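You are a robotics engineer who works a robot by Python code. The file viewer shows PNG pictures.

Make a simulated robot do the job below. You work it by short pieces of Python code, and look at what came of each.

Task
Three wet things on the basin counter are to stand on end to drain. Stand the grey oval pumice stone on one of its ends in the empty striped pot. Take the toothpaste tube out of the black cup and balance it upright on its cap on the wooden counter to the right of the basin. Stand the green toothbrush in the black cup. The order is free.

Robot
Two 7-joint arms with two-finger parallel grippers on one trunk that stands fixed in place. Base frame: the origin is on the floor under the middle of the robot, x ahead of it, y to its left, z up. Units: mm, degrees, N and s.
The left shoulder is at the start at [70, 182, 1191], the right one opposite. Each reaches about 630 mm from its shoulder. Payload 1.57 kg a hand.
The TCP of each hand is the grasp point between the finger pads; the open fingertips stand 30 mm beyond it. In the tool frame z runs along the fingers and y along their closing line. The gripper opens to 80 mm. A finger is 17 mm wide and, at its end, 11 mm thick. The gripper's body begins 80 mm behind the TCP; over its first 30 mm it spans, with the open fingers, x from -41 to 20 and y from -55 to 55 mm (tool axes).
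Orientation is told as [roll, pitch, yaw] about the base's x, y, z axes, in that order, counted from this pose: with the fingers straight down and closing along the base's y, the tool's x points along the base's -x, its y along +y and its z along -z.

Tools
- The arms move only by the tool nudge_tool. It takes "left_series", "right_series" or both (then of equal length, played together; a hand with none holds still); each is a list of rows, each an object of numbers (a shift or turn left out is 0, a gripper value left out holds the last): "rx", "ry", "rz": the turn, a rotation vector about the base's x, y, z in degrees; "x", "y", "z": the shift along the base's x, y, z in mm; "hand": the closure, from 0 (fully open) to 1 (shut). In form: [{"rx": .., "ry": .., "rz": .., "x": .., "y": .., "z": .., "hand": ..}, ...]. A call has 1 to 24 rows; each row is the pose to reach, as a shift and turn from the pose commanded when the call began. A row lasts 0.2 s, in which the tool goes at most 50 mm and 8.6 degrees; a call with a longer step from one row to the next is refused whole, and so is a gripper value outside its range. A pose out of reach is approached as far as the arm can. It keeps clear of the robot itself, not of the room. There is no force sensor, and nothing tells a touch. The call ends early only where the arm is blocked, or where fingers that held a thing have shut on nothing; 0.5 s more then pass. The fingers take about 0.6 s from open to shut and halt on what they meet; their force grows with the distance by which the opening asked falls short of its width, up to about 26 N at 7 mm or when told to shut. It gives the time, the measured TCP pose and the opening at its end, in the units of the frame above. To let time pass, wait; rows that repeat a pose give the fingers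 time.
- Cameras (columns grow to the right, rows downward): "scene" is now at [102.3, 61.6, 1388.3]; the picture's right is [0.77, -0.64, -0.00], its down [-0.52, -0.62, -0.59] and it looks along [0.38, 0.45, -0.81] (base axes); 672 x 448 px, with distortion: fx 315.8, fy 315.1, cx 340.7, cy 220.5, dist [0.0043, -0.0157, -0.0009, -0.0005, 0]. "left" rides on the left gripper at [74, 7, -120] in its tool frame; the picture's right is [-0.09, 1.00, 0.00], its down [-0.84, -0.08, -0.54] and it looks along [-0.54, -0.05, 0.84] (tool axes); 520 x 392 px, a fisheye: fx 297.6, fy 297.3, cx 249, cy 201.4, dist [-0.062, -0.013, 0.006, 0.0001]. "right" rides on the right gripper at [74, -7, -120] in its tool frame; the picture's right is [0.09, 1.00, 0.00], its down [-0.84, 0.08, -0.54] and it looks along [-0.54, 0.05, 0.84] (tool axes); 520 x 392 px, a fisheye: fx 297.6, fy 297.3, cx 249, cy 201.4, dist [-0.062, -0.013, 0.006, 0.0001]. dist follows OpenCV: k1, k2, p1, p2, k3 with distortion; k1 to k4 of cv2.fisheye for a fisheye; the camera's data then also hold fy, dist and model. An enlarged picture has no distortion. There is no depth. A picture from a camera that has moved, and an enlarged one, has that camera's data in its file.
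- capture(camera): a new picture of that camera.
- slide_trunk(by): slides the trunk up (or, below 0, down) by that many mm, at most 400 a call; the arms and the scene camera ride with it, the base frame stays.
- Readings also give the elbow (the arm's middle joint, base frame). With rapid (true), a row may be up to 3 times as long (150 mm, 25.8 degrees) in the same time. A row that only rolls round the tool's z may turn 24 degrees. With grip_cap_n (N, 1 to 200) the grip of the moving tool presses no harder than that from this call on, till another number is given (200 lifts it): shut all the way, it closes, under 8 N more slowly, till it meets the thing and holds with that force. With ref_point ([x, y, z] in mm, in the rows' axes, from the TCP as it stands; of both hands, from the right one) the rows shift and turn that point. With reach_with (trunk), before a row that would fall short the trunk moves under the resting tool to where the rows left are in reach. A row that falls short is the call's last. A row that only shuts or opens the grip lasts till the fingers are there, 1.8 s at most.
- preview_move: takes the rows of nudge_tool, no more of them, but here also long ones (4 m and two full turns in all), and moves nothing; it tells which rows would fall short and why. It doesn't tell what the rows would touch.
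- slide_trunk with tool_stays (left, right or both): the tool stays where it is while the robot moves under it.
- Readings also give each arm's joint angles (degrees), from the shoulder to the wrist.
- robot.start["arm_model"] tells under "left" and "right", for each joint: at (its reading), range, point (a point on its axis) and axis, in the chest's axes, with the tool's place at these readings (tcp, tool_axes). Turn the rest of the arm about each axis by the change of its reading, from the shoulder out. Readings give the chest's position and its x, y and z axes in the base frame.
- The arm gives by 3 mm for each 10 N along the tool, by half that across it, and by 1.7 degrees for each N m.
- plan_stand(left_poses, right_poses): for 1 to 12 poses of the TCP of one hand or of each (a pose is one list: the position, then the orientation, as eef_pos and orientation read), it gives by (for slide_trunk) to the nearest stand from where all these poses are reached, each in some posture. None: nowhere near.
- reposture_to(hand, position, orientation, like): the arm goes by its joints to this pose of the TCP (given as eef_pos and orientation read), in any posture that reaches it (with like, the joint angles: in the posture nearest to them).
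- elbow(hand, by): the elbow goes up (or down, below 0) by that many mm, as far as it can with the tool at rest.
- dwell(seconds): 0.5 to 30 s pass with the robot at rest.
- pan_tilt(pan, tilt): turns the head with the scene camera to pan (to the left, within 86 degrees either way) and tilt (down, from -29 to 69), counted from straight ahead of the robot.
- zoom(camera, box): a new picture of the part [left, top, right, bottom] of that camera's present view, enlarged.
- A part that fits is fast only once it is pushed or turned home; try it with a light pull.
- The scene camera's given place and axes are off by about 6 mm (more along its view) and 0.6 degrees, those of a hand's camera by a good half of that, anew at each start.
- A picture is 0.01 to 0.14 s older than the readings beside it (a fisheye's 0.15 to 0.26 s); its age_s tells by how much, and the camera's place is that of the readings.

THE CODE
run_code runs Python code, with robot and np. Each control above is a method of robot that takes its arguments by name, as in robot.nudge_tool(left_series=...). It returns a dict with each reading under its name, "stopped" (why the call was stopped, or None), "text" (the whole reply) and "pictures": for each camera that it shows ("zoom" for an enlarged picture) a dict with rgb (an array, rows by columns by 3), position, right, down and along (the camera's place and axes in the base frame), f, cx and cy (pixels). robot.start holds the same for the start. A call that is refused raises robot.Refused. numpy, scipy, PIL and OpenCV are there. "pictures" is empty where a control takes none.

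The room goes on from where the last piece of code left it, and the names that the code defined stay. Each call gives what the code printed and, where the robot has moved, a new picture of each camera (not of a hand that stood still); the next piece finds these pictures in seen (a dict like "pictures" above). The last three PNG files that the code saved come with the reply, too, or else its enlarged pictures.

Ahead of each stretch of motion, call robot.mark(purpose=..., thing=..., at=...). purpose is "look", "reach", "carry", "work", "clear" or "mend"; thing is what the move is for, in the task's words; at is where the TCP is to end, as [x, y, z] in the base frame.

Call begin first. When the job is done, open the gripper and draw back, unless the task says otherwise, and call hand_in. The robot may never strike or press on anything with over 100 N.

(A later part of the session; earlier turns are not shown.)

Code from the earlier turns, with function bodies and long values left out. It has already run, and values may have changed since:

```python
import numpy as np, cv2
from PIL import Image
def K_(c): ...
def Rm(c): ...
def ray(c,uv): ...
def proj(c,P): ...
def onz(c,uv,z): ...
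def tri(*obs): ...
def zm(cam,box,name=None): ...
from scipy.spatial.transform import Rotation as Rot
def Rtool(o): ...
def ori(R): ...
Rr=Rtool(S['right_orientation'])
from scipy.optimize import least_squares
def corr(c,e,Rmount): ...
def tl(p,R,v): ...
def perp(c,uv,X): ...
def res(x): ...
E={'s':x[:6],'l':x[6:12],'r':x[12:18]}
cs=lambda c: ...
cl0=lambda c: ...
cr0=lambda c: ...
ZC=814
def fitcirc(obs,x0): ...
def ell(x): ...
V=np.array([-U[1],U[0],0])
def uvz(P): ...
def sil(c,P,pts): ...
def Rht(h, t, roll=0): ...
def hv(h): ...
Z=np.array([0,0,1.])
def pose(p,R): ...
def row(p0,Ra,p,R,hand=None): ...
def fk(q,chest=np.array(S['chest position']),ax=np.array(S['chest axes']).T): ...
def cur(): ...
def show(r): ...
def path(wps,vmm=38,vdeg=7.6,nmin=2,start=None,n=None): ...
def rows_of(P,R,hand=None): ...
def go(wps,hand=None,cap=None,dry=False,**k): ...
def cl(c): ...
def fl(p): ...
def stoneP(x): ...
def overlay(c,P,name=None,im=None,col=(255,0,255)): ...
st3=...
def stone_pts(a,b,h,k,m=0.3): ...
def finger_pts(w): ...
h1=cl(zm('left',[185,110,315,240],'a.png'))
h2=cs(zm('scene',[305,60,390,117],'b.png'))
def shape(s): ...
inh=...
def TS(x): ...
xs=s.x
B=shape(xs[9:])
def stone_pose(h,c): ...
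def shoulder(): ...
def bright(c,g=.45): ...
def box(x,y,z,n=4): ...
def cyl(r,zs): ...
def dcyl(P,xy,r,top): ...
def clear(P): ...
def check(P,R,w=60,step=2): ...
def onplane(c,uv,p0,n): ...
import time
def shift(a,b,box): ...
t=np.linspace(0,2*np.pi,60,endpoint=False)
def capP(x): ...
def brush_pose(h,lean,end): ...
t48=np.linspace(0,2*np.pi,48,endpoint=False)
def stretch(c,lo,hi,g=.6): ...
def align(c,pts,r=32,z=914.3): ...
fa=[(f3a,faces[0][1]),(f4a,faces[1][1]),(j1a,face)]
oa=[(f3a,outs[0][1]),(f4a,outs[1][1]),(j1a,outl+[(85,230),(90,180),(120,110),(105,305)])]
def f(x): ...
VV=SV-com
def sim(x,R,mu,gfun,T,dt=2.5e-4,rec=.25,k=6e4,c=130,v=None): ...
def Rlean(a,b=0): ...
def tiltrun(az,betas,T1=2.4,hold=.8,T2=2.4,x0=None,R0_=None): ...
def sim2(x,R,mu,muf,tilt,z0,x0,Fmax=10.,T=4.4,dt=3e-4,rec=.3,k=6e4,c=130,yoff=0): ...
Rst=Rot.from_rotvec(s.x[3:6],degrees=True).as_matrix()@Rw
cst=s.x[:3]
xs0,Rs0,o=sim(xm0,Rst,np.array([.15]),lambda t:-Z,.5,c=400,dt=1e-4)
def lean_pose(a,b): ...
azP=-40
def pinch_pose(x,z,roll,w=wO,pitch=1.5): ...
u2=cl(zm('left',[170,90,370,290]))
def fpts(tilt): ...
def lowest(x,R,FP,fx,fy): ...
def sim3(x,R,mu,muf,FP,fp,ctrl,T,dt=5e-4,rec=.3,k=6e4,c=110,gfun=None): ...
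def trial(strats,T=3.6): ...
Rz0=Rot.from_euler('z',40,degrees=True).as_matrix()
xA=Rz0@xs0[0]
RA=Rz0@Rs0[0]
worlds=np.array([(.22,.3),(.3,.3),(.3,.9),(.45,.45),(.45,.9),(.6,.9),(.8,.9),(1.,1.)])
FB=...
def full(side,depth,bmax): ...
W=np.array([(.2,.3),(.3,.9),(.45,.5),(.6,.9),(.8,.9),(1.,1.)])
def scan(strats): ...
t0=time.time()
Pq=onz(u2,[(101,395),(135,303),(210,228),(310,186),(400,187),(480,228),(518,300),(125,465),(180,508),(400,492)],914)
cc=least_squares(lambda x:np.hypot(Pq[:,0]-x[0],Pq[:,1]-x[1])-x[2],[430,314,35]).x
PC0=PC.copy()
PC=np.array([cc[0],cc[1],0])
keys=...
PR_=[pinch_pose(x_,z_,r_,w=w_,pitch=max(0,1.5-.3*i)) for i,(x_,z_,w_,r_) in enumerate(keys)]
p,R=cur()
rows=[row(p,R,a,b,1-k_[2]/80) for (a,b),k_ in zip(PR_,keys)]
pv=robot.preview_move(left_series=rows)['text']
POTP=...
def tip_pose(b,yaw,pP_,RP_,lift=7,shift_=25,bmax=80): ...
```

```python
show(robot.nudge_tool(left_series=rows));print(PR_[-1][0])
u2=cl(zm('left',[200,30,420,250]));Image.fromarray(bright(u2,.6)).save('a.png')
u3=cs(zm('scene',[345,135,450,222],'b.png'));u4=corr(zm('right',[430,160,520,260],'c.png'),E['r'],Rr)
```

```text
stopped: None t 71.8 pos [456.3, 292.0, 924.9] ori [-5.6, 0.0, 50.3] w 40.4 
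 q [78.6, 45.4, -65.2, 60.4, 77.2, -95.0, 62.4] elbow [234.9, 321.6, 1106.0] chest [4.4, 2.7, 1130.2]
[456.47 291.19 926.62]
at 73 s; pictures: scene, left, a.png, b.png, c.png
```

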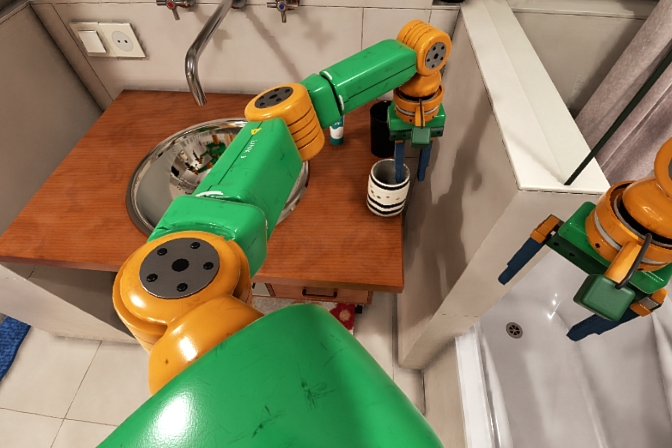

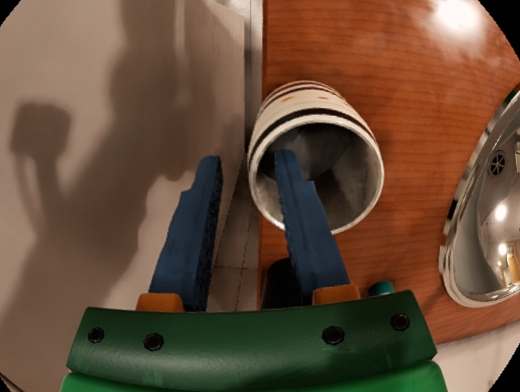

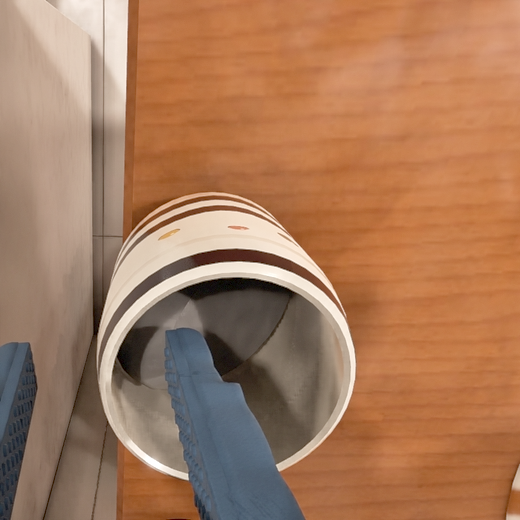

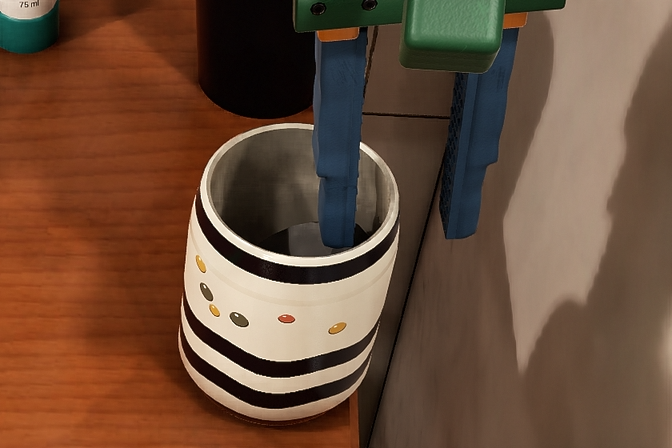

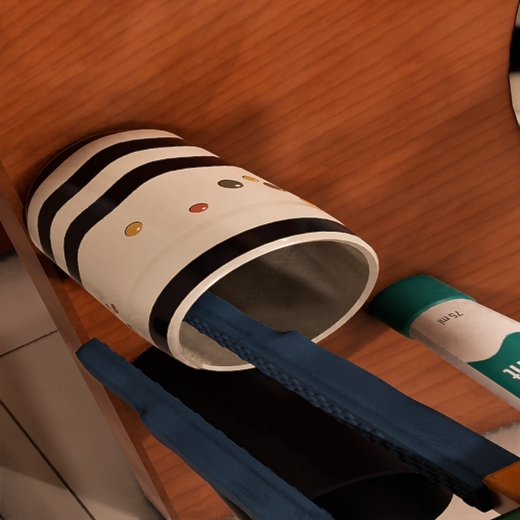

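```python
for c_,pts in[(u2,[(97,370),(125,308),(175,273),(235,262),(300,278),(345,325),(355,370),(335,428),(285,468),(180,476),(125,445)]),(u3,[(200,185),(230,138),(290,123),(370,148),(400,205),(370,254),(315,265),(240,245)]),(u4,[(168,335),(200,285),(260,248),(330,231),(379,263),(345,322),(225,371),(180,360)])]:
    Pq=onz(c_,pts,914);cc=least_squares(lambda x:np.hypot(Pq[:,0]-x[0],Pq[:,1]-x[1])-x[2],[430,314,35]).x;print('rim',cc)
    if c_ is u2: PC=np.array([cc[0],cc[1],0])
pP,RP=pinch_pose(33.2,895.0,-5.5,w=4,pitch=0);p,R=cur();print(pP-p)
r0=row(p,R,pP,RP)
show(robot.nudge_tool(left_series=[dict(r0,hand=.84),dict(r0,hand=1.)],grip_cap_n=200))
v0=cl(zm('left',[235,70,395,240]));pP,RP=cur()
show(robot.nudge_tool(left_series=[{'z':3},{'z':7}]))
v1=cl(zm('left',[235,70,395,240]));Image.fromarray(np.hstack([bright(v0,.6),bright(v1,.6)])).save('a.png')
u3=cs(zm('scene',[345,135,450,222],'b.png'))
```

```text
rim [430.3  314.01  35.31]
rim [429.87 314.05  35.46]
rim [430.14 315.73  35.55]
[-1.25  1.24  0.15]
stopped: None t 73.9 pos [454.7, 293.3, 927.1] ori [-5.9, 0.0, 49.8] w 3.0 
 q [78.4, 45.9, -65.0, 60.9, 77.3, -95.1, 61.9] elbow [235.3, 325.1, 1104.5] chest [4.6, 2.9, 1130.2]
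stopped: None t 74.8 pos [455.4, 293.5, 932.2] ori [-5.8, 0.1, 49.8] w 3.0 
 q [79.5, 45.5, -64.7, 60.0, 77.4, -96.2, 61.6] elbow [236.4, 321.4, 1109.3] chest [4.8, 3.0, 1130.2]
at 75 s; pictures: scene, left, a.png, b.png
```

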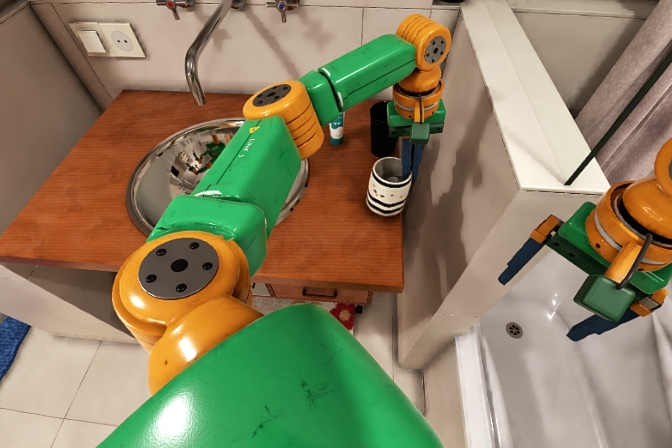

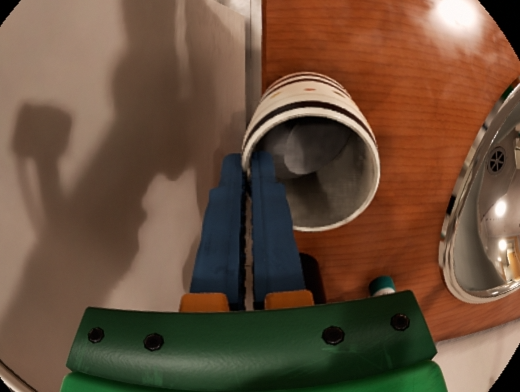

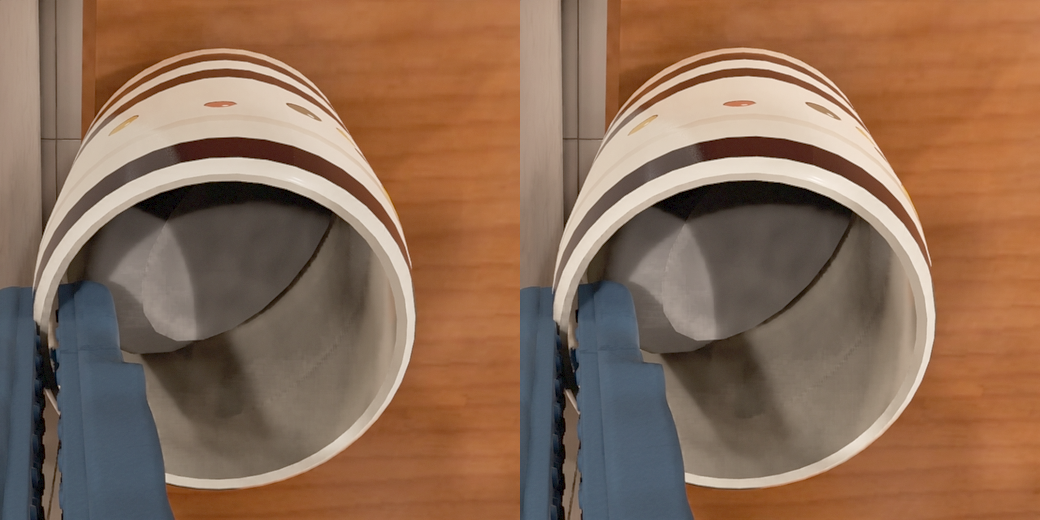

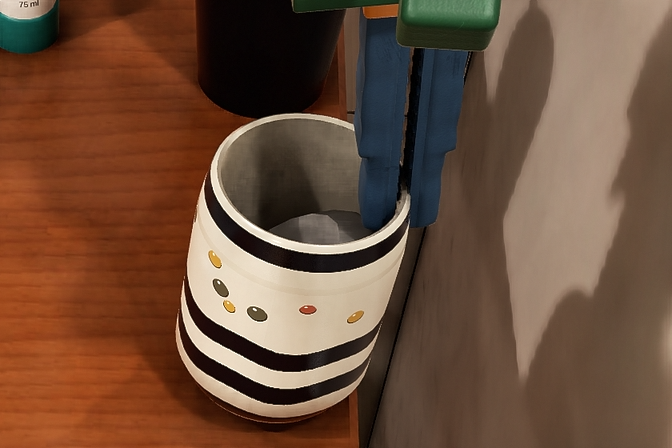

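```python
DOT={k:np.array(v_)-[430.2,314.2,864] for k,v_ in dict(red=(400.29,291.09,888.67),yel=(415.7,279.07,880.94),grn=(393.54,306.68,880.78),yel2=(394.77,327.68,893.43)).items()}
RIM=np.c_[35.2*np.cos(t),35.2*np.sin(t),np.full(60,50)]
def fitpot(obs,x0):
    def f_(x):
        Q=Rot.from_rotvec(x[3:],degrees=True).as_matrix();r=[]
        for c,dots,rim in obs:
            for k,uv in dots.items(): r+=list(perp(c,uv,x[:3]+Q@DOT[k]))
            r+=list(sil(c,RIM@Q.T+x[:3],rim))
        return r
    s=least_squares(f_,x0);print('pot',s.x,s.fun.std());return s.x[:3],Rot.from_rotvec(s.x[3:],degrees=True).as_matrix()
o1=(v1,dict(red=(219,103),yel=(124,124),grn=(297,111)),[(33,310),(70,230),(140,175),(225,157),(320,180),(390,245),(415,330),(385,420),(310,475),(230,488)])
o2=(u3,dict(red=(307,310),yel=(355,317),grn=(257,314),yel2=(215,259)),[(210,172),(240,128),(300,113),(350,123),(385,238),(330,253),(255,232)])
cH,QH=fitpot([o1],[430,314,870,0,0,0]);fitpot([o2],[430,314,870,0,0,0])
p,R=cur();cpot_t=R.T@(cH-p);Qpot_t=R.T@QH
sf=[(143,300),(152,322),(172,338),(200,341),(240,325),(272,303),(300,275),(320,245),(332,215),(148,260),(165,220),(183,197)]
so=[(88,275),(95,240),(125,351),(160,351)]
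def fitstone(obs,c0,R0_):
    def f_(x):
        R_=Rot.from_rotvec(x[3:6],degrees=True).as_matrix()@R0_
        Fc=np.c_[42.7*.82*np.cos(t48),26.3*.8*np.sin(t48),np.full(48,-11.)]
        return np.concatenate([sil(c,Fc@R_.T+x[:3],a) for c,a,b in obs if a]+[.5*sil(c,B@R_.T+x[:3],b) for c,a,b in obs if b]+[(x[:3]-c0)*.3])
    s=least_squares(f_,np.r_[c0,0,0,0]);print('stone',s.x,s.fun.std());return s.x[:3],Rot.from_rotvec(s.x[3:6],degrees=True).as_matrix()@R0_
c_,R_=fitstone([(v1,sf,so)],cH+QH@(cst-PC0-864*Z),QH@Rst);Rrel=QH.T@R_
print('lean',np.degrees(np.arccos(-Rrel[2,0])),'az in pot',np.degrees(np.arctan2(-Rrel[1,0],-Rrel[0,0])),'normal',np.degrees(np.arctan2(Rrel[1,2],Rrel[0,2])),'tip in pot',QH.T@(tl(p,R,(0,0,30))-cH))
```

```text
pot [425.9  312.42 873.36   3.15   5.46  13.78] 0.4867734021616223
pot [424.7  309.26 875.14   0.92   3.91  11.34] 0.22947770023135164
stone [422.38 311.84 862.25  -1.21   8.94  17.96] 0.5274395398230083
lean 53.18306011541818 az in pot -15.593298434983573 normal -40.954436983595656 tip in pot [ 23.16 -25.85  32.92]
at 75 s; pictures: none, as the robot has not moved
```

```python
def pot_pose(b,az=155,yaw=13,lift=8,sh=None):
    Q=(Rot.from_rotvec(b*hv(az+90),degrees=True)*Rot.from_euler('z',yaw,degrees=True)).as_matrix()
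    c1=PC0+(22*b/80 if sh is None else sh)*V+(ZC+lift-(POTP@Q.T)[:,2].min())*Z
    R=Q@Qpot_t.T;return c1-R@cpot_t,R
wps=[pot_pose(b) for b in(5,15,25,35,45,55,65,75,81)]
P,RR=path(wps,vmm=25,vdeg=6.3);check(P,RR,4,3)
go(wps,vmm=25,vdeg=6.3)
v2=cl(zm('left',[235,70,395,240]));Image.fromarray(np.hstack([bright(v1,.6),bright(v2,.6)])).save('a.png')
```

```text
pot cup tube wall glass counter tap | fingers | reach
0 [454. 296. 934.] [ 64. 114. 158.  55. 109. 165. 301.] [-13. 123. 200.  88.] 379
3 [434. 308. 946.] [ 62. 131. 149. 100. 154. 152. 230.] [ -2. 122. 192.  99.] 326
6 [410. 322. 948.] [ 65. 149. 146. 151. 205. 127. 172.] [  2. 126. 189. 103.] 293
9 [386. 334. 936.] [ 72. 166. 152. 201. 255.  88. 143.] [ -4. 132. 188.  97.] 298
12 [367. 346. 914.] [ 87. 184. 163. 245. 299.  43. 136.] [  2. 139. 187.  80.] 342
14 [360. 349. 903.] [ 92. 187. 166. 259. 313.  22. 135.] [  9. 141. 187.  65.] 367
15 rows; every row is in reach
stopped: None t 79.4 pos [359.7, 348.8, 902.9] ori [-92.5, -16.0, 64.2] w 3.0 
 q [-9.8, 22.4, 48.7, 73.6, 115.9, -77.8, -22.2] elbow [48.9, 281.7, 935.1] chest [3.1, 2.4, 1131.1]
at 79 s; pictures: scene, left, a.png
```

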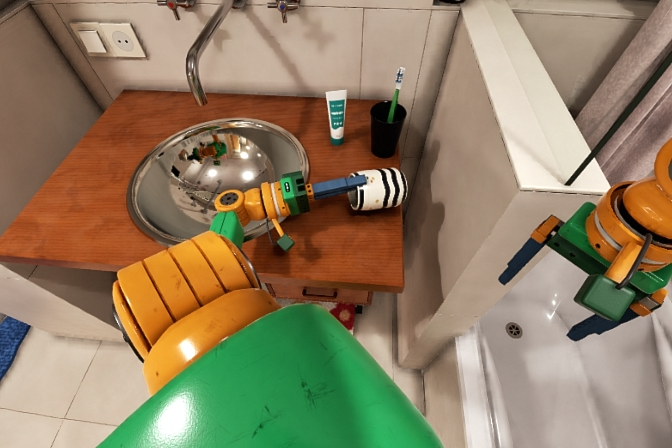

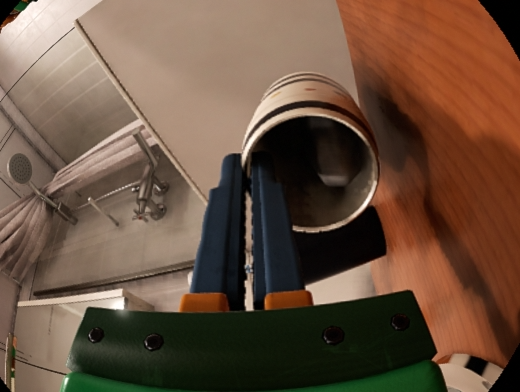

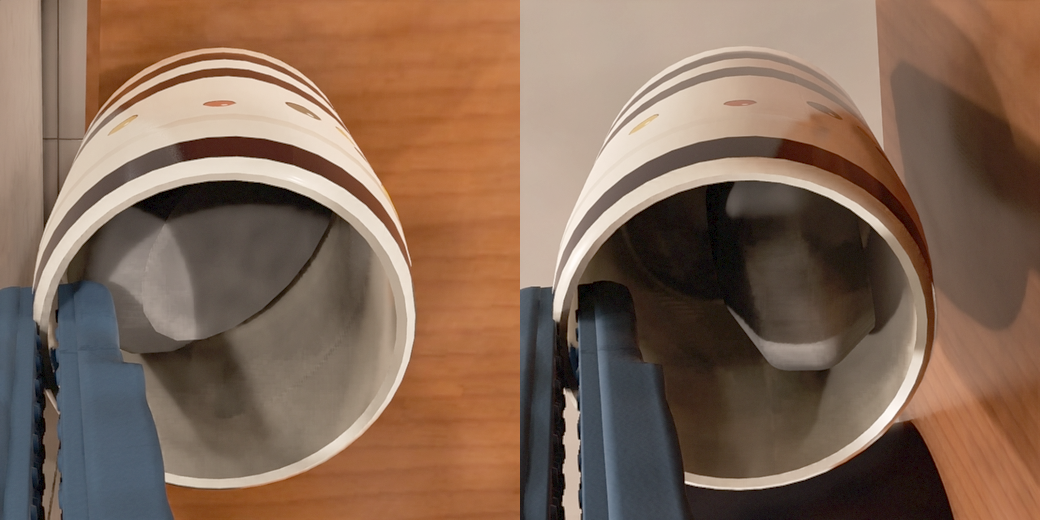

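```python
show(robot.dwell(seconds=0.5))
v3=cl(zm('left',[270,110,385,215]));Image.fromarray(stretch(v3,0,90,.45)).resize((1040,1040),Image.BICUBIC).save('a.png')
```

```text
stopped: None t 79.9 pos [359.5, 348.4, 902.5] ori [-92.5, -16.0, 64.3] w 3.0 
 q [-9.9, 22.3, 48.7, 73.7, 115.9, -77.7, -22.2] elbow [51.2, 279.9, 935.1] chest [3.1, 2.4, 1131.1]
at 80 s; pictures: scene, a.png
```

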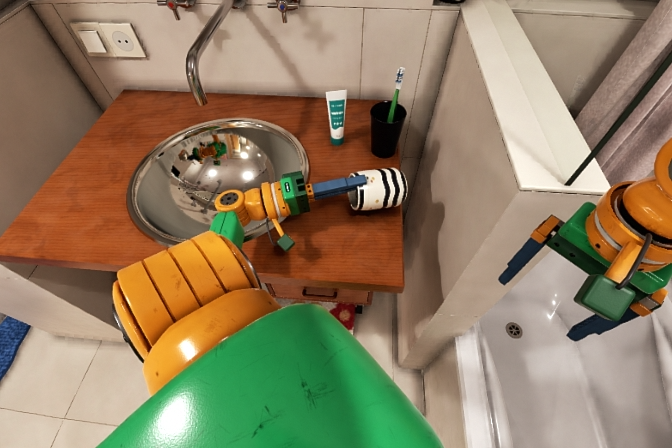

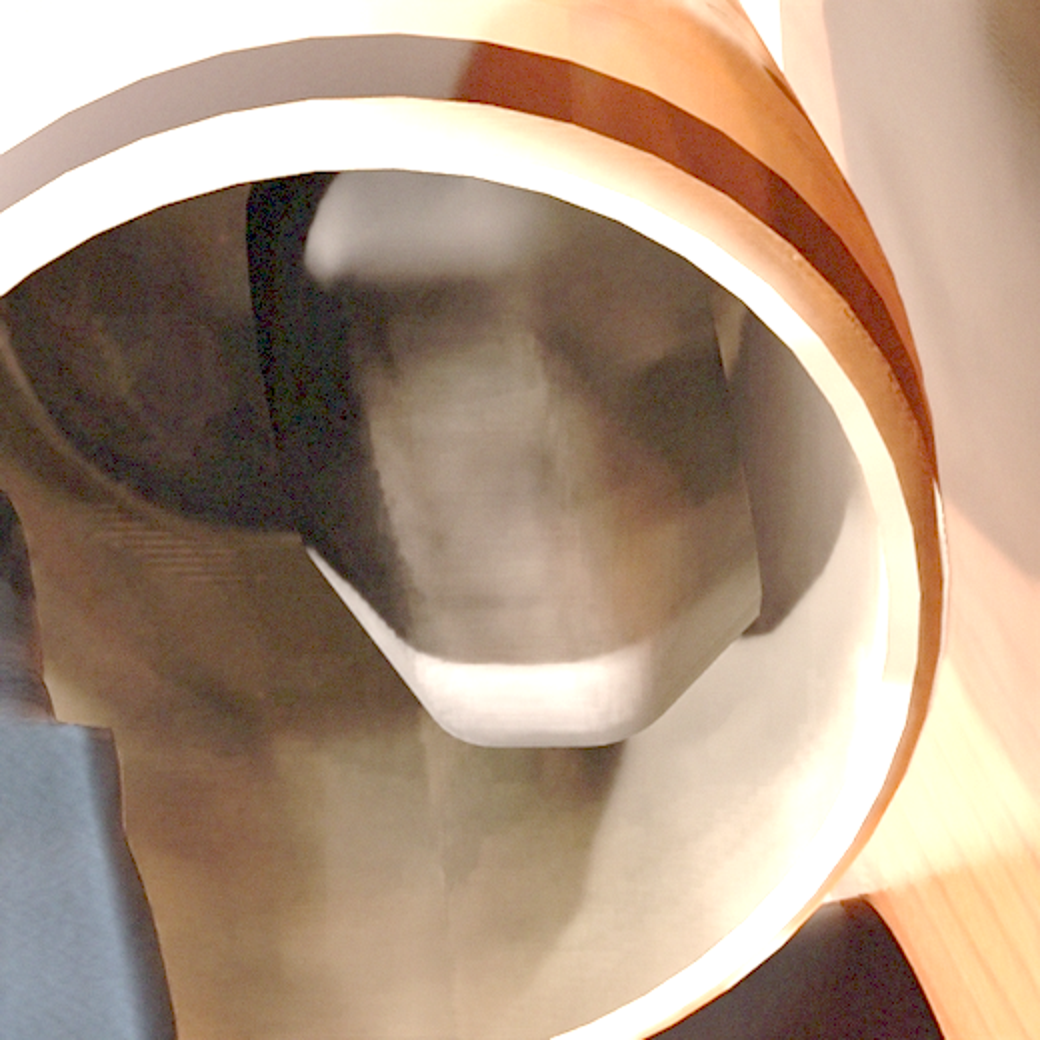

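```python
p,R=cur();cN=p+R@cpot_t;QN=R@Qpot_t
tipP=QN.T@(tl(p,R,(0,0,30))-cN);azF=np.degrees(np.arctan2(tipP[1],tipP[0]));QF=QN@Rot.from_euler('z',azF,degrees=True).as_matrix()
gN=QF.T@-Z;print('gravity',gN,np.degrees(np.arctan2(gN[1],gN[0])),'depth',50-tipP[2])
ol=np.array([(250,185),(250,290),(270,420),(300,535),(360,620),(440,725),(480,745),(560,745),(625,738),(700,672),(761,612),(745,470),(725,370),(712,295)])/2
def f_(x):
    R_=Rot.from_rotvec(x[3:6],degrees=True).as_matrix()@Rlean(0);P=VV@R_.T+x[:3];rad=np.hypot(P[:,0],P[:,1])
    return np.r_[sil(v3,(P+[0,0,821.7-864])@QF.T+cN,ol),.5*(rad[VV[:,1]>0].max()-34.4),.5*(rad[VV[:,1]<0].max()-34.4),min(P[:,2].min(),0),x[3]*.03]
s=least_squares(f_,[-12,0,46,0,0,0]);xT=s.x[:3];RTs=Rot.from_rotvec(s.x[3:6],degrees=True).as_matrix()@Rlean(0);Pv=VV@RTs.T+xT
print(s.x,s.fun.std(),'z range',Pv[:,2].min(),Pv[:,2].max(),'r',np.hypot(Pv[:,0],Pv[:,1]).max())
overlay(v3,(Pv+[0,0,821.7-864])@QF.T+cN,'a.png',im=stretch(v3,0,90,.45));
```

```text
gravity [-0.97 -0.17 -0.16] -169.83760414950925 depth 17.079257749780602
[-11.3   -2.16  41.49 -15.8   -2.16   7.85] 0.3181350659100697 z range -0.07524191501417477 82.97503478582276 r 34.229899423943
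at 80 s; pictures: a.png
```

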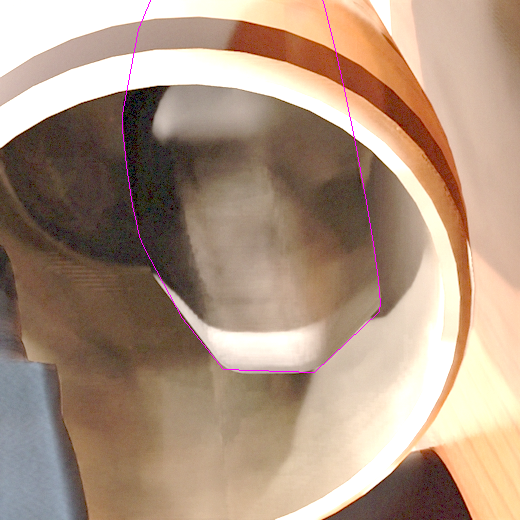

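```python
MU=np.array([.25,.35,.5,.7,.9]);SA=[-16,-7,3]
ini=[]
for a in SA:
    R_=Rot.from_rotvec([a,-2,8],degrees=True).as_matrix()@Rlean(0)
    x_,R_,o=sim([-10.5,-2,43.2],R_,np.array([.5]),lambda t:gN,.4,c=400,dt=1e-4);ini.append((x_[0],R_[0]))
def ret(strats):
    cfg=np.array([(*s_,i,m) for s_ in strats for m in MU for i in range(len(SA))],float);n=len(cfg)
    x=np.array([ini[int(i)][0] for i in cfg[:,2]]);R=np.array([ini[int(i)][1] for i in cfg[:,2]])
    def g(t):
        u=min(t/2.4,1);b=np.radians((81+(cfg[:,1]-81)*u)*np.clip((4-t)/1.6,0,1));a=np.radians(190+cfg[:,0]*u)
        return np.c_[np.sin(b)*np.cos(a),np.sin(b)*np.sin(a),-np.cos(b)]
    x,R,o,fo=sim3(x,R,cfg[:,3],np.full(n,.8),FB,np.tile([31.5,0,76.],(n,1)),lambda t,fp,F:np.tile([0,0,30.*(t>4.5)],(n,1)),5.7,rec=.3,gfun=g)
    m=len(MU)*len(SA)
    for i,s_ in enumerate(strats):
        j=slice(i*m,(i+1)*m);print(s_,' | '.join(' '.join('%2d/%2d'%(a,b) for a,b in zip(A,B_)) for A,B_ in zip(o[j,15].reshape(-1,3),o[j,-1].reshape(-1,3))))
ret([(0,40)]+[(d,b) for d in(-170,-130,-90,-50,50,90,130,170) for b in(25,50,75)])
```

```text
(0, 40) 31/31 30/31 27/28 | 29/30 29/30 26/27 | 32/32 29/29 26/27 | 33/33 29/29 26/27 | 32/33 28/29 26/27
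(-170, 25) 46/46 36/36 36/36 | 26/27 26/26 22/22 | 32/32 26/26 21/21 | 32/32 26/26 20/20 | 33/32 27/27 20/20
(-170, 50) 45/45 45/45 37/37 | 25/25 25/25 20/20 | 31/31 25/25 21/21 | 31/31 26/26 20/20 | 31/32 26/26 20/20
(-170, 75) 13/13 23/23 28/38 | 12/12 13/13 14/14 | 29/29 24/24 20/20 | 30/30 23/23 21/21 | 30/30 22/22 21/21
(-130, 25) 46/46 36/36 25/26 | 28/28 29/29 21/21 | 32/32 28/28 21/21 | 32/32 28/28 21/21 | 33/33 28/28 21/21
(-130, 50) 44/44 44/44 44/44 | 25/25 29/29 21/21 | 31/31 27/27 22/22 | 32/32 27/27 21/21 | 32/32 26/27 21/21
(-130, 75) 16/16 34/34 43/43 | 18/18 28/28 20/20 | 30/30 27/27 21/21 | 30/30 26/27 22/22 | 31/31 27/27 22/22
(-90, 25) 31/31 31/31 29/29 | 28/28 27/28 21/21 | 32/32 28/28 20/20 | 33/33 28/28 21/21 | 33/33 28/28 21/21
(-90, 50) 44/44 44/44 32/34 | 28/28 28/28 22/22 | 32/32 27/27 22/22 | 32/32 27/27 21/21 | 33/33 28/28 22/22
(-90, 75) 43/43 44/44 46/46 | 21/21 24/24 21/21 | 32/32 26/26 22/22 | 32/33 26/26 22/22 | 28/28 26/26 22/22
(-50, 25) 32/32 30/30 27/28 | 28/29 28/28 24/24 | 33/33 28/28 24/24 | 33/33 28/28 24/24 | 33/33 28/28 24/24
(-50, 50) 31/31 31/31 30/30 | 29/30 31/31 26/27 | 32/33 28/28 25/25 | 32/33 28/29 25/25 | 33/33 28/28 26/26
(-50, 75) 30/30 46/46 28/29 | 28/29 30/30 27/27 | 33/33 28/28 25/26 | 33/33 28/28 25/26 | 32/33 29/28 25/26
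(50, 25) 34/34 30/30 26/26 | 32/32 26/27 23/24 | 31/31 24/25 24/24 | 31/31 26/26 25/25 | 31/31 27/27 25/25
(50, 50) 31/32 32/33 25/27 | 32/32 31/30 24/24 | 31/31 30/31 25/25 | 30/30 30/31 25/25 | 31/31 30/30 25/25
(50, 75) 28/31 30/30 30/30 | 31/32 30/30 24/23 | 32/32 29/30 24/24 | 31/31 28/30 23/23 | 31/31 29/30 23/23
(90, 25) 31/32 31/32 21/21 | 28/28 24/24 22/23 | 30/30 24/24 23/23 | 30/30 24/24 24/24 | 30/30 25/25 24/24
(90, 50) 26/29 46/46 43/46 | 27/27 24/24 25/25 | 30/30 24/24 24/24 | 31/31 23/23 24/23 | 30/30 23/23 24/24
(90, 75) 30/30 46/46 45/45 | 14/18 21/22 25/25 | 34/34  9/32 24/24 | 38/38 18/20 24/24 | 39/39 18/19 24/24
(130, 25) 27/30 29/29 36/36 | 27/27 24/24 23/23 | 29/29 24/24 23/23 | 29/29 25/25 23/23 | 29/29 24/24 24/24
(130, 50) 46/46 44/44 44/44 | 27/27 24/24 23/23 | 26/26 23/23 23/23 | 16/18 22/22 23/23 | 16/18 22/23 23/23
(130, 75) 44/44 43/43 44/44 | 13/18 20/21 21/21 | 33/34 32/34 22/22 | 38/38  5/ 9 22/22 | 39/39 17/19 22/22
(170, 25) 31/31 36/46 36/36 | 27/27 24/24 22/22 | 28/28 23/23 21/21 | 30/30 23/23 21/21 | 30/30 24/24 22/22
(170, 50) 46/46 38/38 38/38 | 24/24 22/22 20/20 | 16/35 21/21 21/21 | 35/35 20/20 20/20 | 36/36 20/20 21/21
(170, 75) 44/44 29/29 29/39 | 13/34 20/20 16/16 | 31/32 30/34 19/19 | 32/35 27/27 19/19 | 36/36 17/18 19/19
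at 80 s; pictures: none, as the robot has not moved
```

```python
wps=[pot_pose(b,az=142+13*min(b/60,1),yaw=1+12*min(b/60,1),lift=8 if b>10 else 5,sh=2+20*b/80) for b in(75,65,55,45,35,25)]
wps+=[(*pot_pose(b,az=142+13*b/60,yaw=1+12*b/60,lift=l,sh=2+20*b/80),1.5) for b,l in((16,7),(8,6),(0,4))]
P,RR=path(wps,vmm=25,vdeg=6.3);check(P,RR,4,4)
go(wps,vmm=25,vdeg=6.3)
v4=cl(zm('left',[235,70,395,240]));Image.fromarray(np.hstack([bright(v1,.6),bright(v4,.6)])).save('a.png')
u3=cs(zm('scene',[345,135,450,222],'b.png'))
```

```text
pot cup tube wall glass counter tap | fingers | reach
0 [363. 347. 908.] [ 91. 188. 165. 253. 307.  33. 136.] [  6. 141. 188.  73.] 356
4 [388. 335. 938.] [ 72. 162. 148. 199. 253.  92. 138.] [ -3. 131. 186.  98.] 303
8 [419. 318. 949.] [ 65. 134. 139. 134. 188. 139. 180.] [  2. 125. 184. 103.] 319
12 [438. 303. 941.] [ 60. 117. 147.  86. 140. 155. 246.] [ -7. 124. 191.  94.] 353
15 [448. 295. 930.] [ 57. 108. 152.  62. 116. 157. 290.] [-17. 123. 198.  84.] 375
16 rows; every row is in reach
stopped: None t 83.6 pos [448.1, 295.7, 932.5] ori [-12.7, -1.8, 36.9] w 2.8 
 q [61.8, 46.2, -34.4, 69.5, 65.6, -102.4, 46.2] elbow [222.1, 331.7, 1070.3] chest [3.4, 2.4, 1131.6]
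at 84 s; pictures: scene, left, a.png, b.png
```

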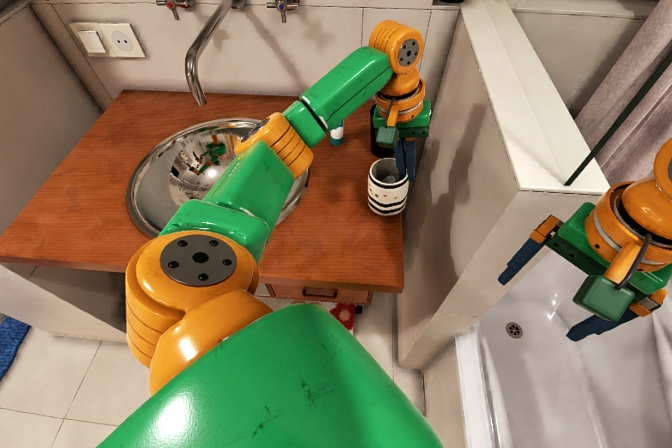

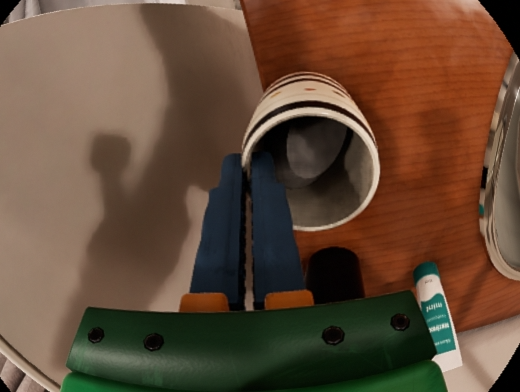

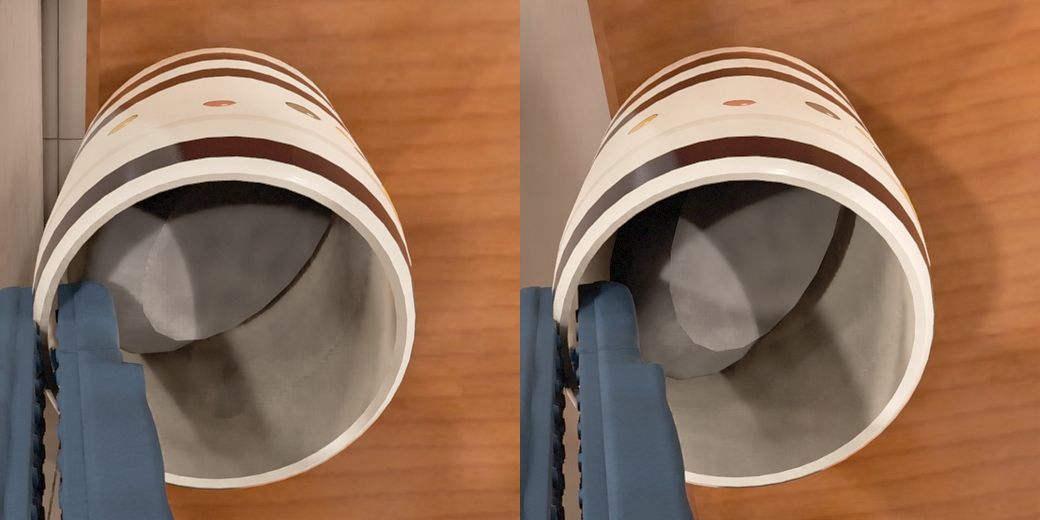

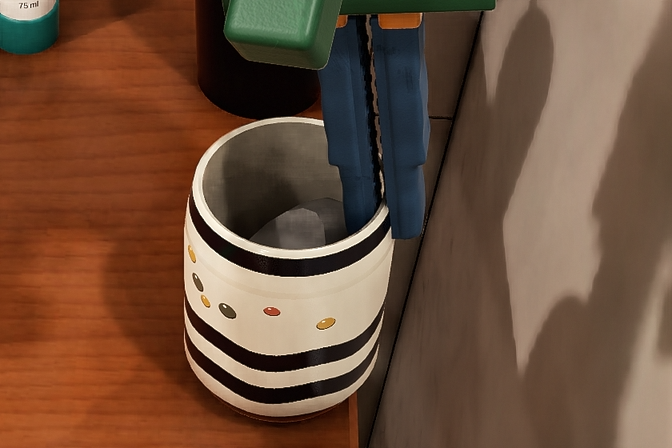

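```python
p,R=cur();cN=p+R@cpot_t;QN=R@Qpot_t;print('by hand',cN,Rot.from_matrix(QN).as_rotvec(degrees=True))
o2=(u3,dict(red=(271,311),yel=(326,323),grn=(227,310),yel2=(192,254)),[(191,185),(215,140),(280,117),(320,119),(391,205),(365,246),(310,257),(235,237)])
c2_,Q2_=fitpot([o2],[430,314,868,0,0,0])
def topot(c,cp,Q):
    d=dict(c);d['position']=Q.T@(c['position']-cp)+PC0+864*Z
    for k in('right','down','along'):d[k]=Q.T@c[k]
    return d
sf=[(150,280),(157,315),(172,339),(198,351),(222,348),(245,335),(268,312),(292,278),(311,240),(321,200),(152,240),(165,200)];so=[(90,275),(100,235),(150,379),(175,376),(205,369),(228,353)]
sf2=[(252,235),(272,218),(295,208),(315,211),(324,224),(324,243)];so2=[(312,201),(330,198),(340,201)]
cst2,Rst2=fitstone([(topot(v4,cN,QN),sf,so),(topot(u3,c2_,Q2_),sf2,so2)],np.array([433,315,860.]),Rot.from_euler('z',-10,degrees=True).as_matrix()@Rlean(32))
B2=B@Rst2.T+cst2
print('lean',np.degrees(np.arccos(-Rst2[2,0])),'az',np.degrees(np.arctan2(-Rst2[1,0],-Rst2[0,0])),'normal',np.degrees(np.arctan2(Rst2[1,2],Rst2[0,2])),B2[:,2].min(),B2[:,2].max(),[np.hypot(*(B2[m]-PC0).T[:2]).max() for m in(B2[:,2]<850,B2[:,2]>850)])
Fc=np.c_[42.7*.82*np.cos(t48),26.3*.8*np.sin(t48),np.full(48,-11.)]@Rst2.T+cst2
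for c,n in((topot(v4,cN,QN),'a'),(topot(u3,c2_,Q2_),'b')): overlay(c,Fc,n+'.png',im=overlay(c,B2,im=bright(c)),col=(0,255,0))
```

```text
by hand [429.62 316.12 869.79] [-0.68 -0.57  0.78]
pot [425.29 314.68 870.28  -0.13   0.89   1.23] 0.5813490430475752
stone [428.45 311.06 858.55  -6.44   8.04  -8.35] 0.7240907876626351
lean 38.9855025434168 az -7.682830753544764 normal -24.337955204417682 820.6889084462044 892.5184007654927 [np.float64(32.13882644762796), np.float64(33.06111135536443)]
at 84 s; pictures: a.png, b.png
```

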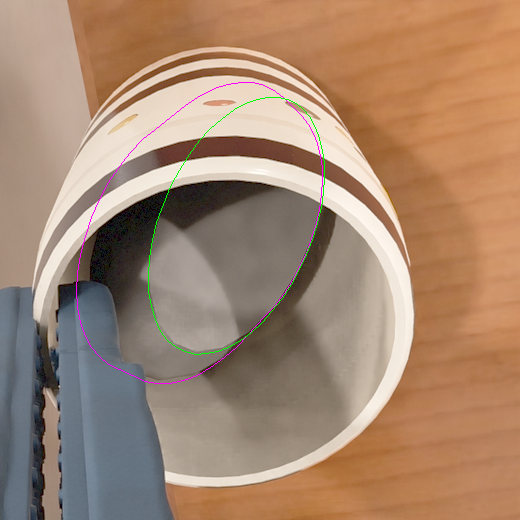

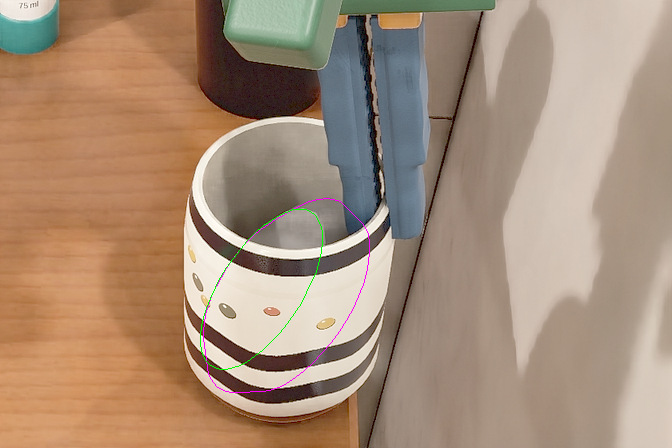

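```python
def rings(s_,tt=t48):
    s_=s_.reshape(5,5)   # a,b,z,cx,cy
    return [np.c_[a*np.cos(tt)+cx,b*np.sin(tt)+cy,np.full(len(tt),z)] for a,b,z,cx,cy in s_]
s0=np.array([[35,21,-11,0,0],[42.7,26.3,-1,0,0],[39.3,24.2,10,0,0],[29,18,16,0,0],[14,9,19.5,0,0]],float).ravel()
sf1=[(143,300),(152,322),(172,338),(200,341),(240,325),(272,303),(300,275),(320,245),(332,215),(148,260),(165,220),(183,197)];so1=[(88,275),(95,240),(125,351),(160,351)]
pT_,RT_=np.array([359.5,348.4,902.5]),Rtool([-92.5,-16.0,64.3])
groups=[([(c,[],q) for c,q in st3],np.array([439.9,471.9,825]),Rot.from_euler('z',-39.6,degrees=True).as_matrix()),
([(h1,[(107,164),(180,153),(280,145),(385,140),(250,155)],inh[0][1]),(h2,[],inh[1][1])],*TS(xs)),
([(fa[i][0],list(fa[i][1]),list(oa[i][1])) for i in(0,1,3)],cst,Rst),
([(topot(v1,cH,QH),sf1,so1)],cst,Rst),
([(topot(v3,pT_+RT_@cpot_t,RT_@Qpot_t),[],list(ol))],PC0+[-9,7,863],Rot.from_euler('z',azF,degrees=True).as_matrix()@RTs),
([(topot(v4,cN,QN),sf,so),(topot(u3,c2_,Q2_),sf2,so2)],cst2,Rst2)]
def fj(x):
    rg=rings(x[:25]);A=np.vstack(rg);r=[(x[:25]-s0)*np.tile([.3,.3,.3,.6,.6],5)]
    for i,(obs,c0,R0_) in enumerate(groups):
        y=x[26+6*i:32+6*i];R_=Rot.from_rotvec(y[3:],degrees=True).as_matrix()@R0_;c=c0+y[:3];Aw=A@R_.T+c
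        for cam,a,b in obs:
            if len(a):r.append(sil(cam,rg[0]@R_.T+c,a))
            if len(b):r.append(sil(cam,Aw,b)*(.5 if i==0 else 1))
        if i==0:r.append(y[3:5])
        if i>=2:r.append([(Aw[:,2].min()-x[25])*(.7 if i!=4 else .1)])
    return np.concatenate(r)
t0=time.time();sj=least_squares(fj,np.r_[s0,821,np.zeros(36)],diff_step=None,max_nfev=25,x_scale=1.);print(time.time()-t0,sj.fun.std());print(sj.x[:25].reshape(5,5),sj.x[25])
A=np.vstack(rings(sj.x[:25]));poses=[]
for i,(obs,c0,R0_) in enumerate(groups):
    y=sj.x[26+6*i:32+6*i];R_=Rot.from_rotvec(y[3:],degrees=True).as_matrix()@R0_;c=c0+y[:3];Aw=A@R_.T+c;poses.append((c,R_))
    if i>=2:print(i,c,'lean %.1f az %.0f normal %.0f'%(np.degrees(np.arccos(-R_[2,0])),np.degrees(np.arctan2(-R_[1,0],-R_[0,0])),np.degrees(np.arctan2(R_[1,2],R_[0,2]))),Aw[:,2].min().round(1),Aw[:,2].max().round(1),np.array([np.hypot(*(Aw[m]-PC0).T[:2]).max() for m in(Aw[:,2]<850,Aw[:,2]>850)]))
```

```text
6.061046123504639 0.43268078525487574
[[ 34.5   20.76 -11.22  -0.42  -0.32]
 [ 42.54  26.35  -0.67   0.33  -0.23]
 [ 39.8   24.48  10.17   0.27   0.3 ]
 [ 28.82  18.65  15.3    0.3    0.12]
 [ 15.5   10.03  19.92  -0.48   0.14]] 821.5017362580993
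2 [429.54 315.14 856.59] lean 45.0 az -38 normal -51 821.0 889.2 [32.82 34.56]
3 [426.9  314.05 852.88] lean 55.3 az -15 normal -42 821.3 882.3 [39.14 35.53]
4 [419.62 323.83 861.65] lean 16.7 az 55 normal -41 820.0 902.8 [32.77 33.96]
5 [427.14 310.91 858.62] lean 43.0 az -2 normal -23 822.2 891.9 [35.25 33.42]
at 84 s; pictures: none, as the robot has not moved
```

```python
RG5=rings(sj.x[:25]);A5=np.vstack(RG5);c45,R45=poses[2]
def f_(x):
    Q=Rot.from_rotvec(x[3:],degrees=True).as_matrix();r=[]
    for k,uv in o1[1].items(): r+=list(.5*perp(v1,uv,x[:3]+Q@DOT[k]))
    r+=list(sil(v1,RIM@Q.T+x[:3],o1[2]));cp=topot(v1,x[:3],Q)
    r+=list(sil(cp,RG5[0]@R45.T+c45,sf1))+list(sil(cp,A5@R45.T+c45,so1))
    return r
s=least_squares(f_,np.r_[cH,3,5,13]);print(s.x,s.fun.std(),s.fun.round(1))
Qn=Rot.from_rotvec(s.x[3:],degrees=True).as_matrix();cN2=cN+QN@QH.T@(s.x[:3]-cH);QN2=QN@QH.T@Qn;print('pot now',cN2,Rot.from_matrix(QN2).as_rotvec(degrees=True))
def fit5(obs,c0,R0_,zw=.7):
    def f_(x):
        R_=Rot.from_rotvec(x[3:6],degrees=True).as_matrix()@R0_;Aw=A5@R_.T+x[:3]
        return np.concatenate([sil(c,RG5[0]@R_.T+x[:3],a) for c,a,b in obs if len(a)]+[sil(c,Aw,b) for c,a,b in obs if len(b)]+[[(Aw[:,2].min()-821.2)*zw]])
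    s=least_squares(f_,np.r_[c0,0,0,0]);R_=Rot.from_rotvec(s.x[3:6],degrees=True).as_matrix()@R0_;c=s.x[:3];Aw=A5@R_.T+c
    print(c,'res %.2f lean %.1f az %.0f normal %.0f'%(s.fun.std(),np.degrees(np.arccos(-R_[2,0])),np.degrees(np.arctan2(-R_[1,0],-R_[0,0])),np.degrees(np.arctan2(R_[1,2],R_[0,2]))),Aw[:,2].min().round(1),Aw[:,2].max().round(1),np.array([np.hypot(*(Aw[m]-PC0).T[:2]).max() for m in(Aw[:,2]<850,Aw[:,2]>850)]));return c,R_
c38,R38=fit5([(topot(v4,cN2,QN2),sf,so)],cst2,Rst2)
c38,R38=fit5([(topot(v4,cN2,QN2),sf,so),(topot(u3,c2_,Q2_),sf2,so2)],cst2,Rst2)
```

```text
[425.29 311.47 872.7    2.08   6.07  18.23] 1.0967284583635644 [ 1.3 -1.1 -0.2  1.5 -0.3  0.2 -0.  -1.1 -0.3  0.  -0.3  0.4  0.5  0.  -0.8 -0.3  1.1  1.3  0.5  1.1  0.2 -0.1  0.2 -0.1 -0.  -0.1 -0.6 -1.6  1.5  2.   1.6
 -3.1 -2.8  0.6 -0.3]
pot now [428.88 315.27 869.12] [-1.89  0.32  5.14]
[427.46 312.37 856.13] res 0.36 lean 46.4 az -2 normal -26 820.9 888.4 [35.63 33.45]
[428.26 312.35 857.86] res 0.67 lean 42.7 az -6 normal -26 821.4 891.2 [33.14 33.08]
at 84 s; pictures: none, as the robot has not moved
```

```python
show(robot.dwell(seconds=0.5))
v5=cl(zm('left',[268,108,362,198]));Image.fromarray(stretch(v5,5,110,.6)).resize((1040,1040),Image.BICUBIC).save('a.png')
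u5=cs(zm('scene',[362,150,422,192]));Image.fromarray(stretch(u5,5,200,.6)).resize((1344,896),Image.BICUBIC).save('b.png')
v6=cl(zm('left',[235,70,395,240]));print(shift(v4,v6,(130,190,340,390)))
```

```text
stopped: None t 84.1 pos [448.1, 295.8, 932.2] ori [-12.2, -1.4, 37.0] w 2.8 
 q [62.2, 45.9, -34.7, 68.9, 65.4, -102.7, 46.1] elbow [220.9, 330.0, 1073.8] chest [3.5, 2.3, 1131.6]
((-0.2935929064119165, 0.10552296968801045), 0.8753835136802108)
at 84 s; pictures: scene, a.png, b.png
```

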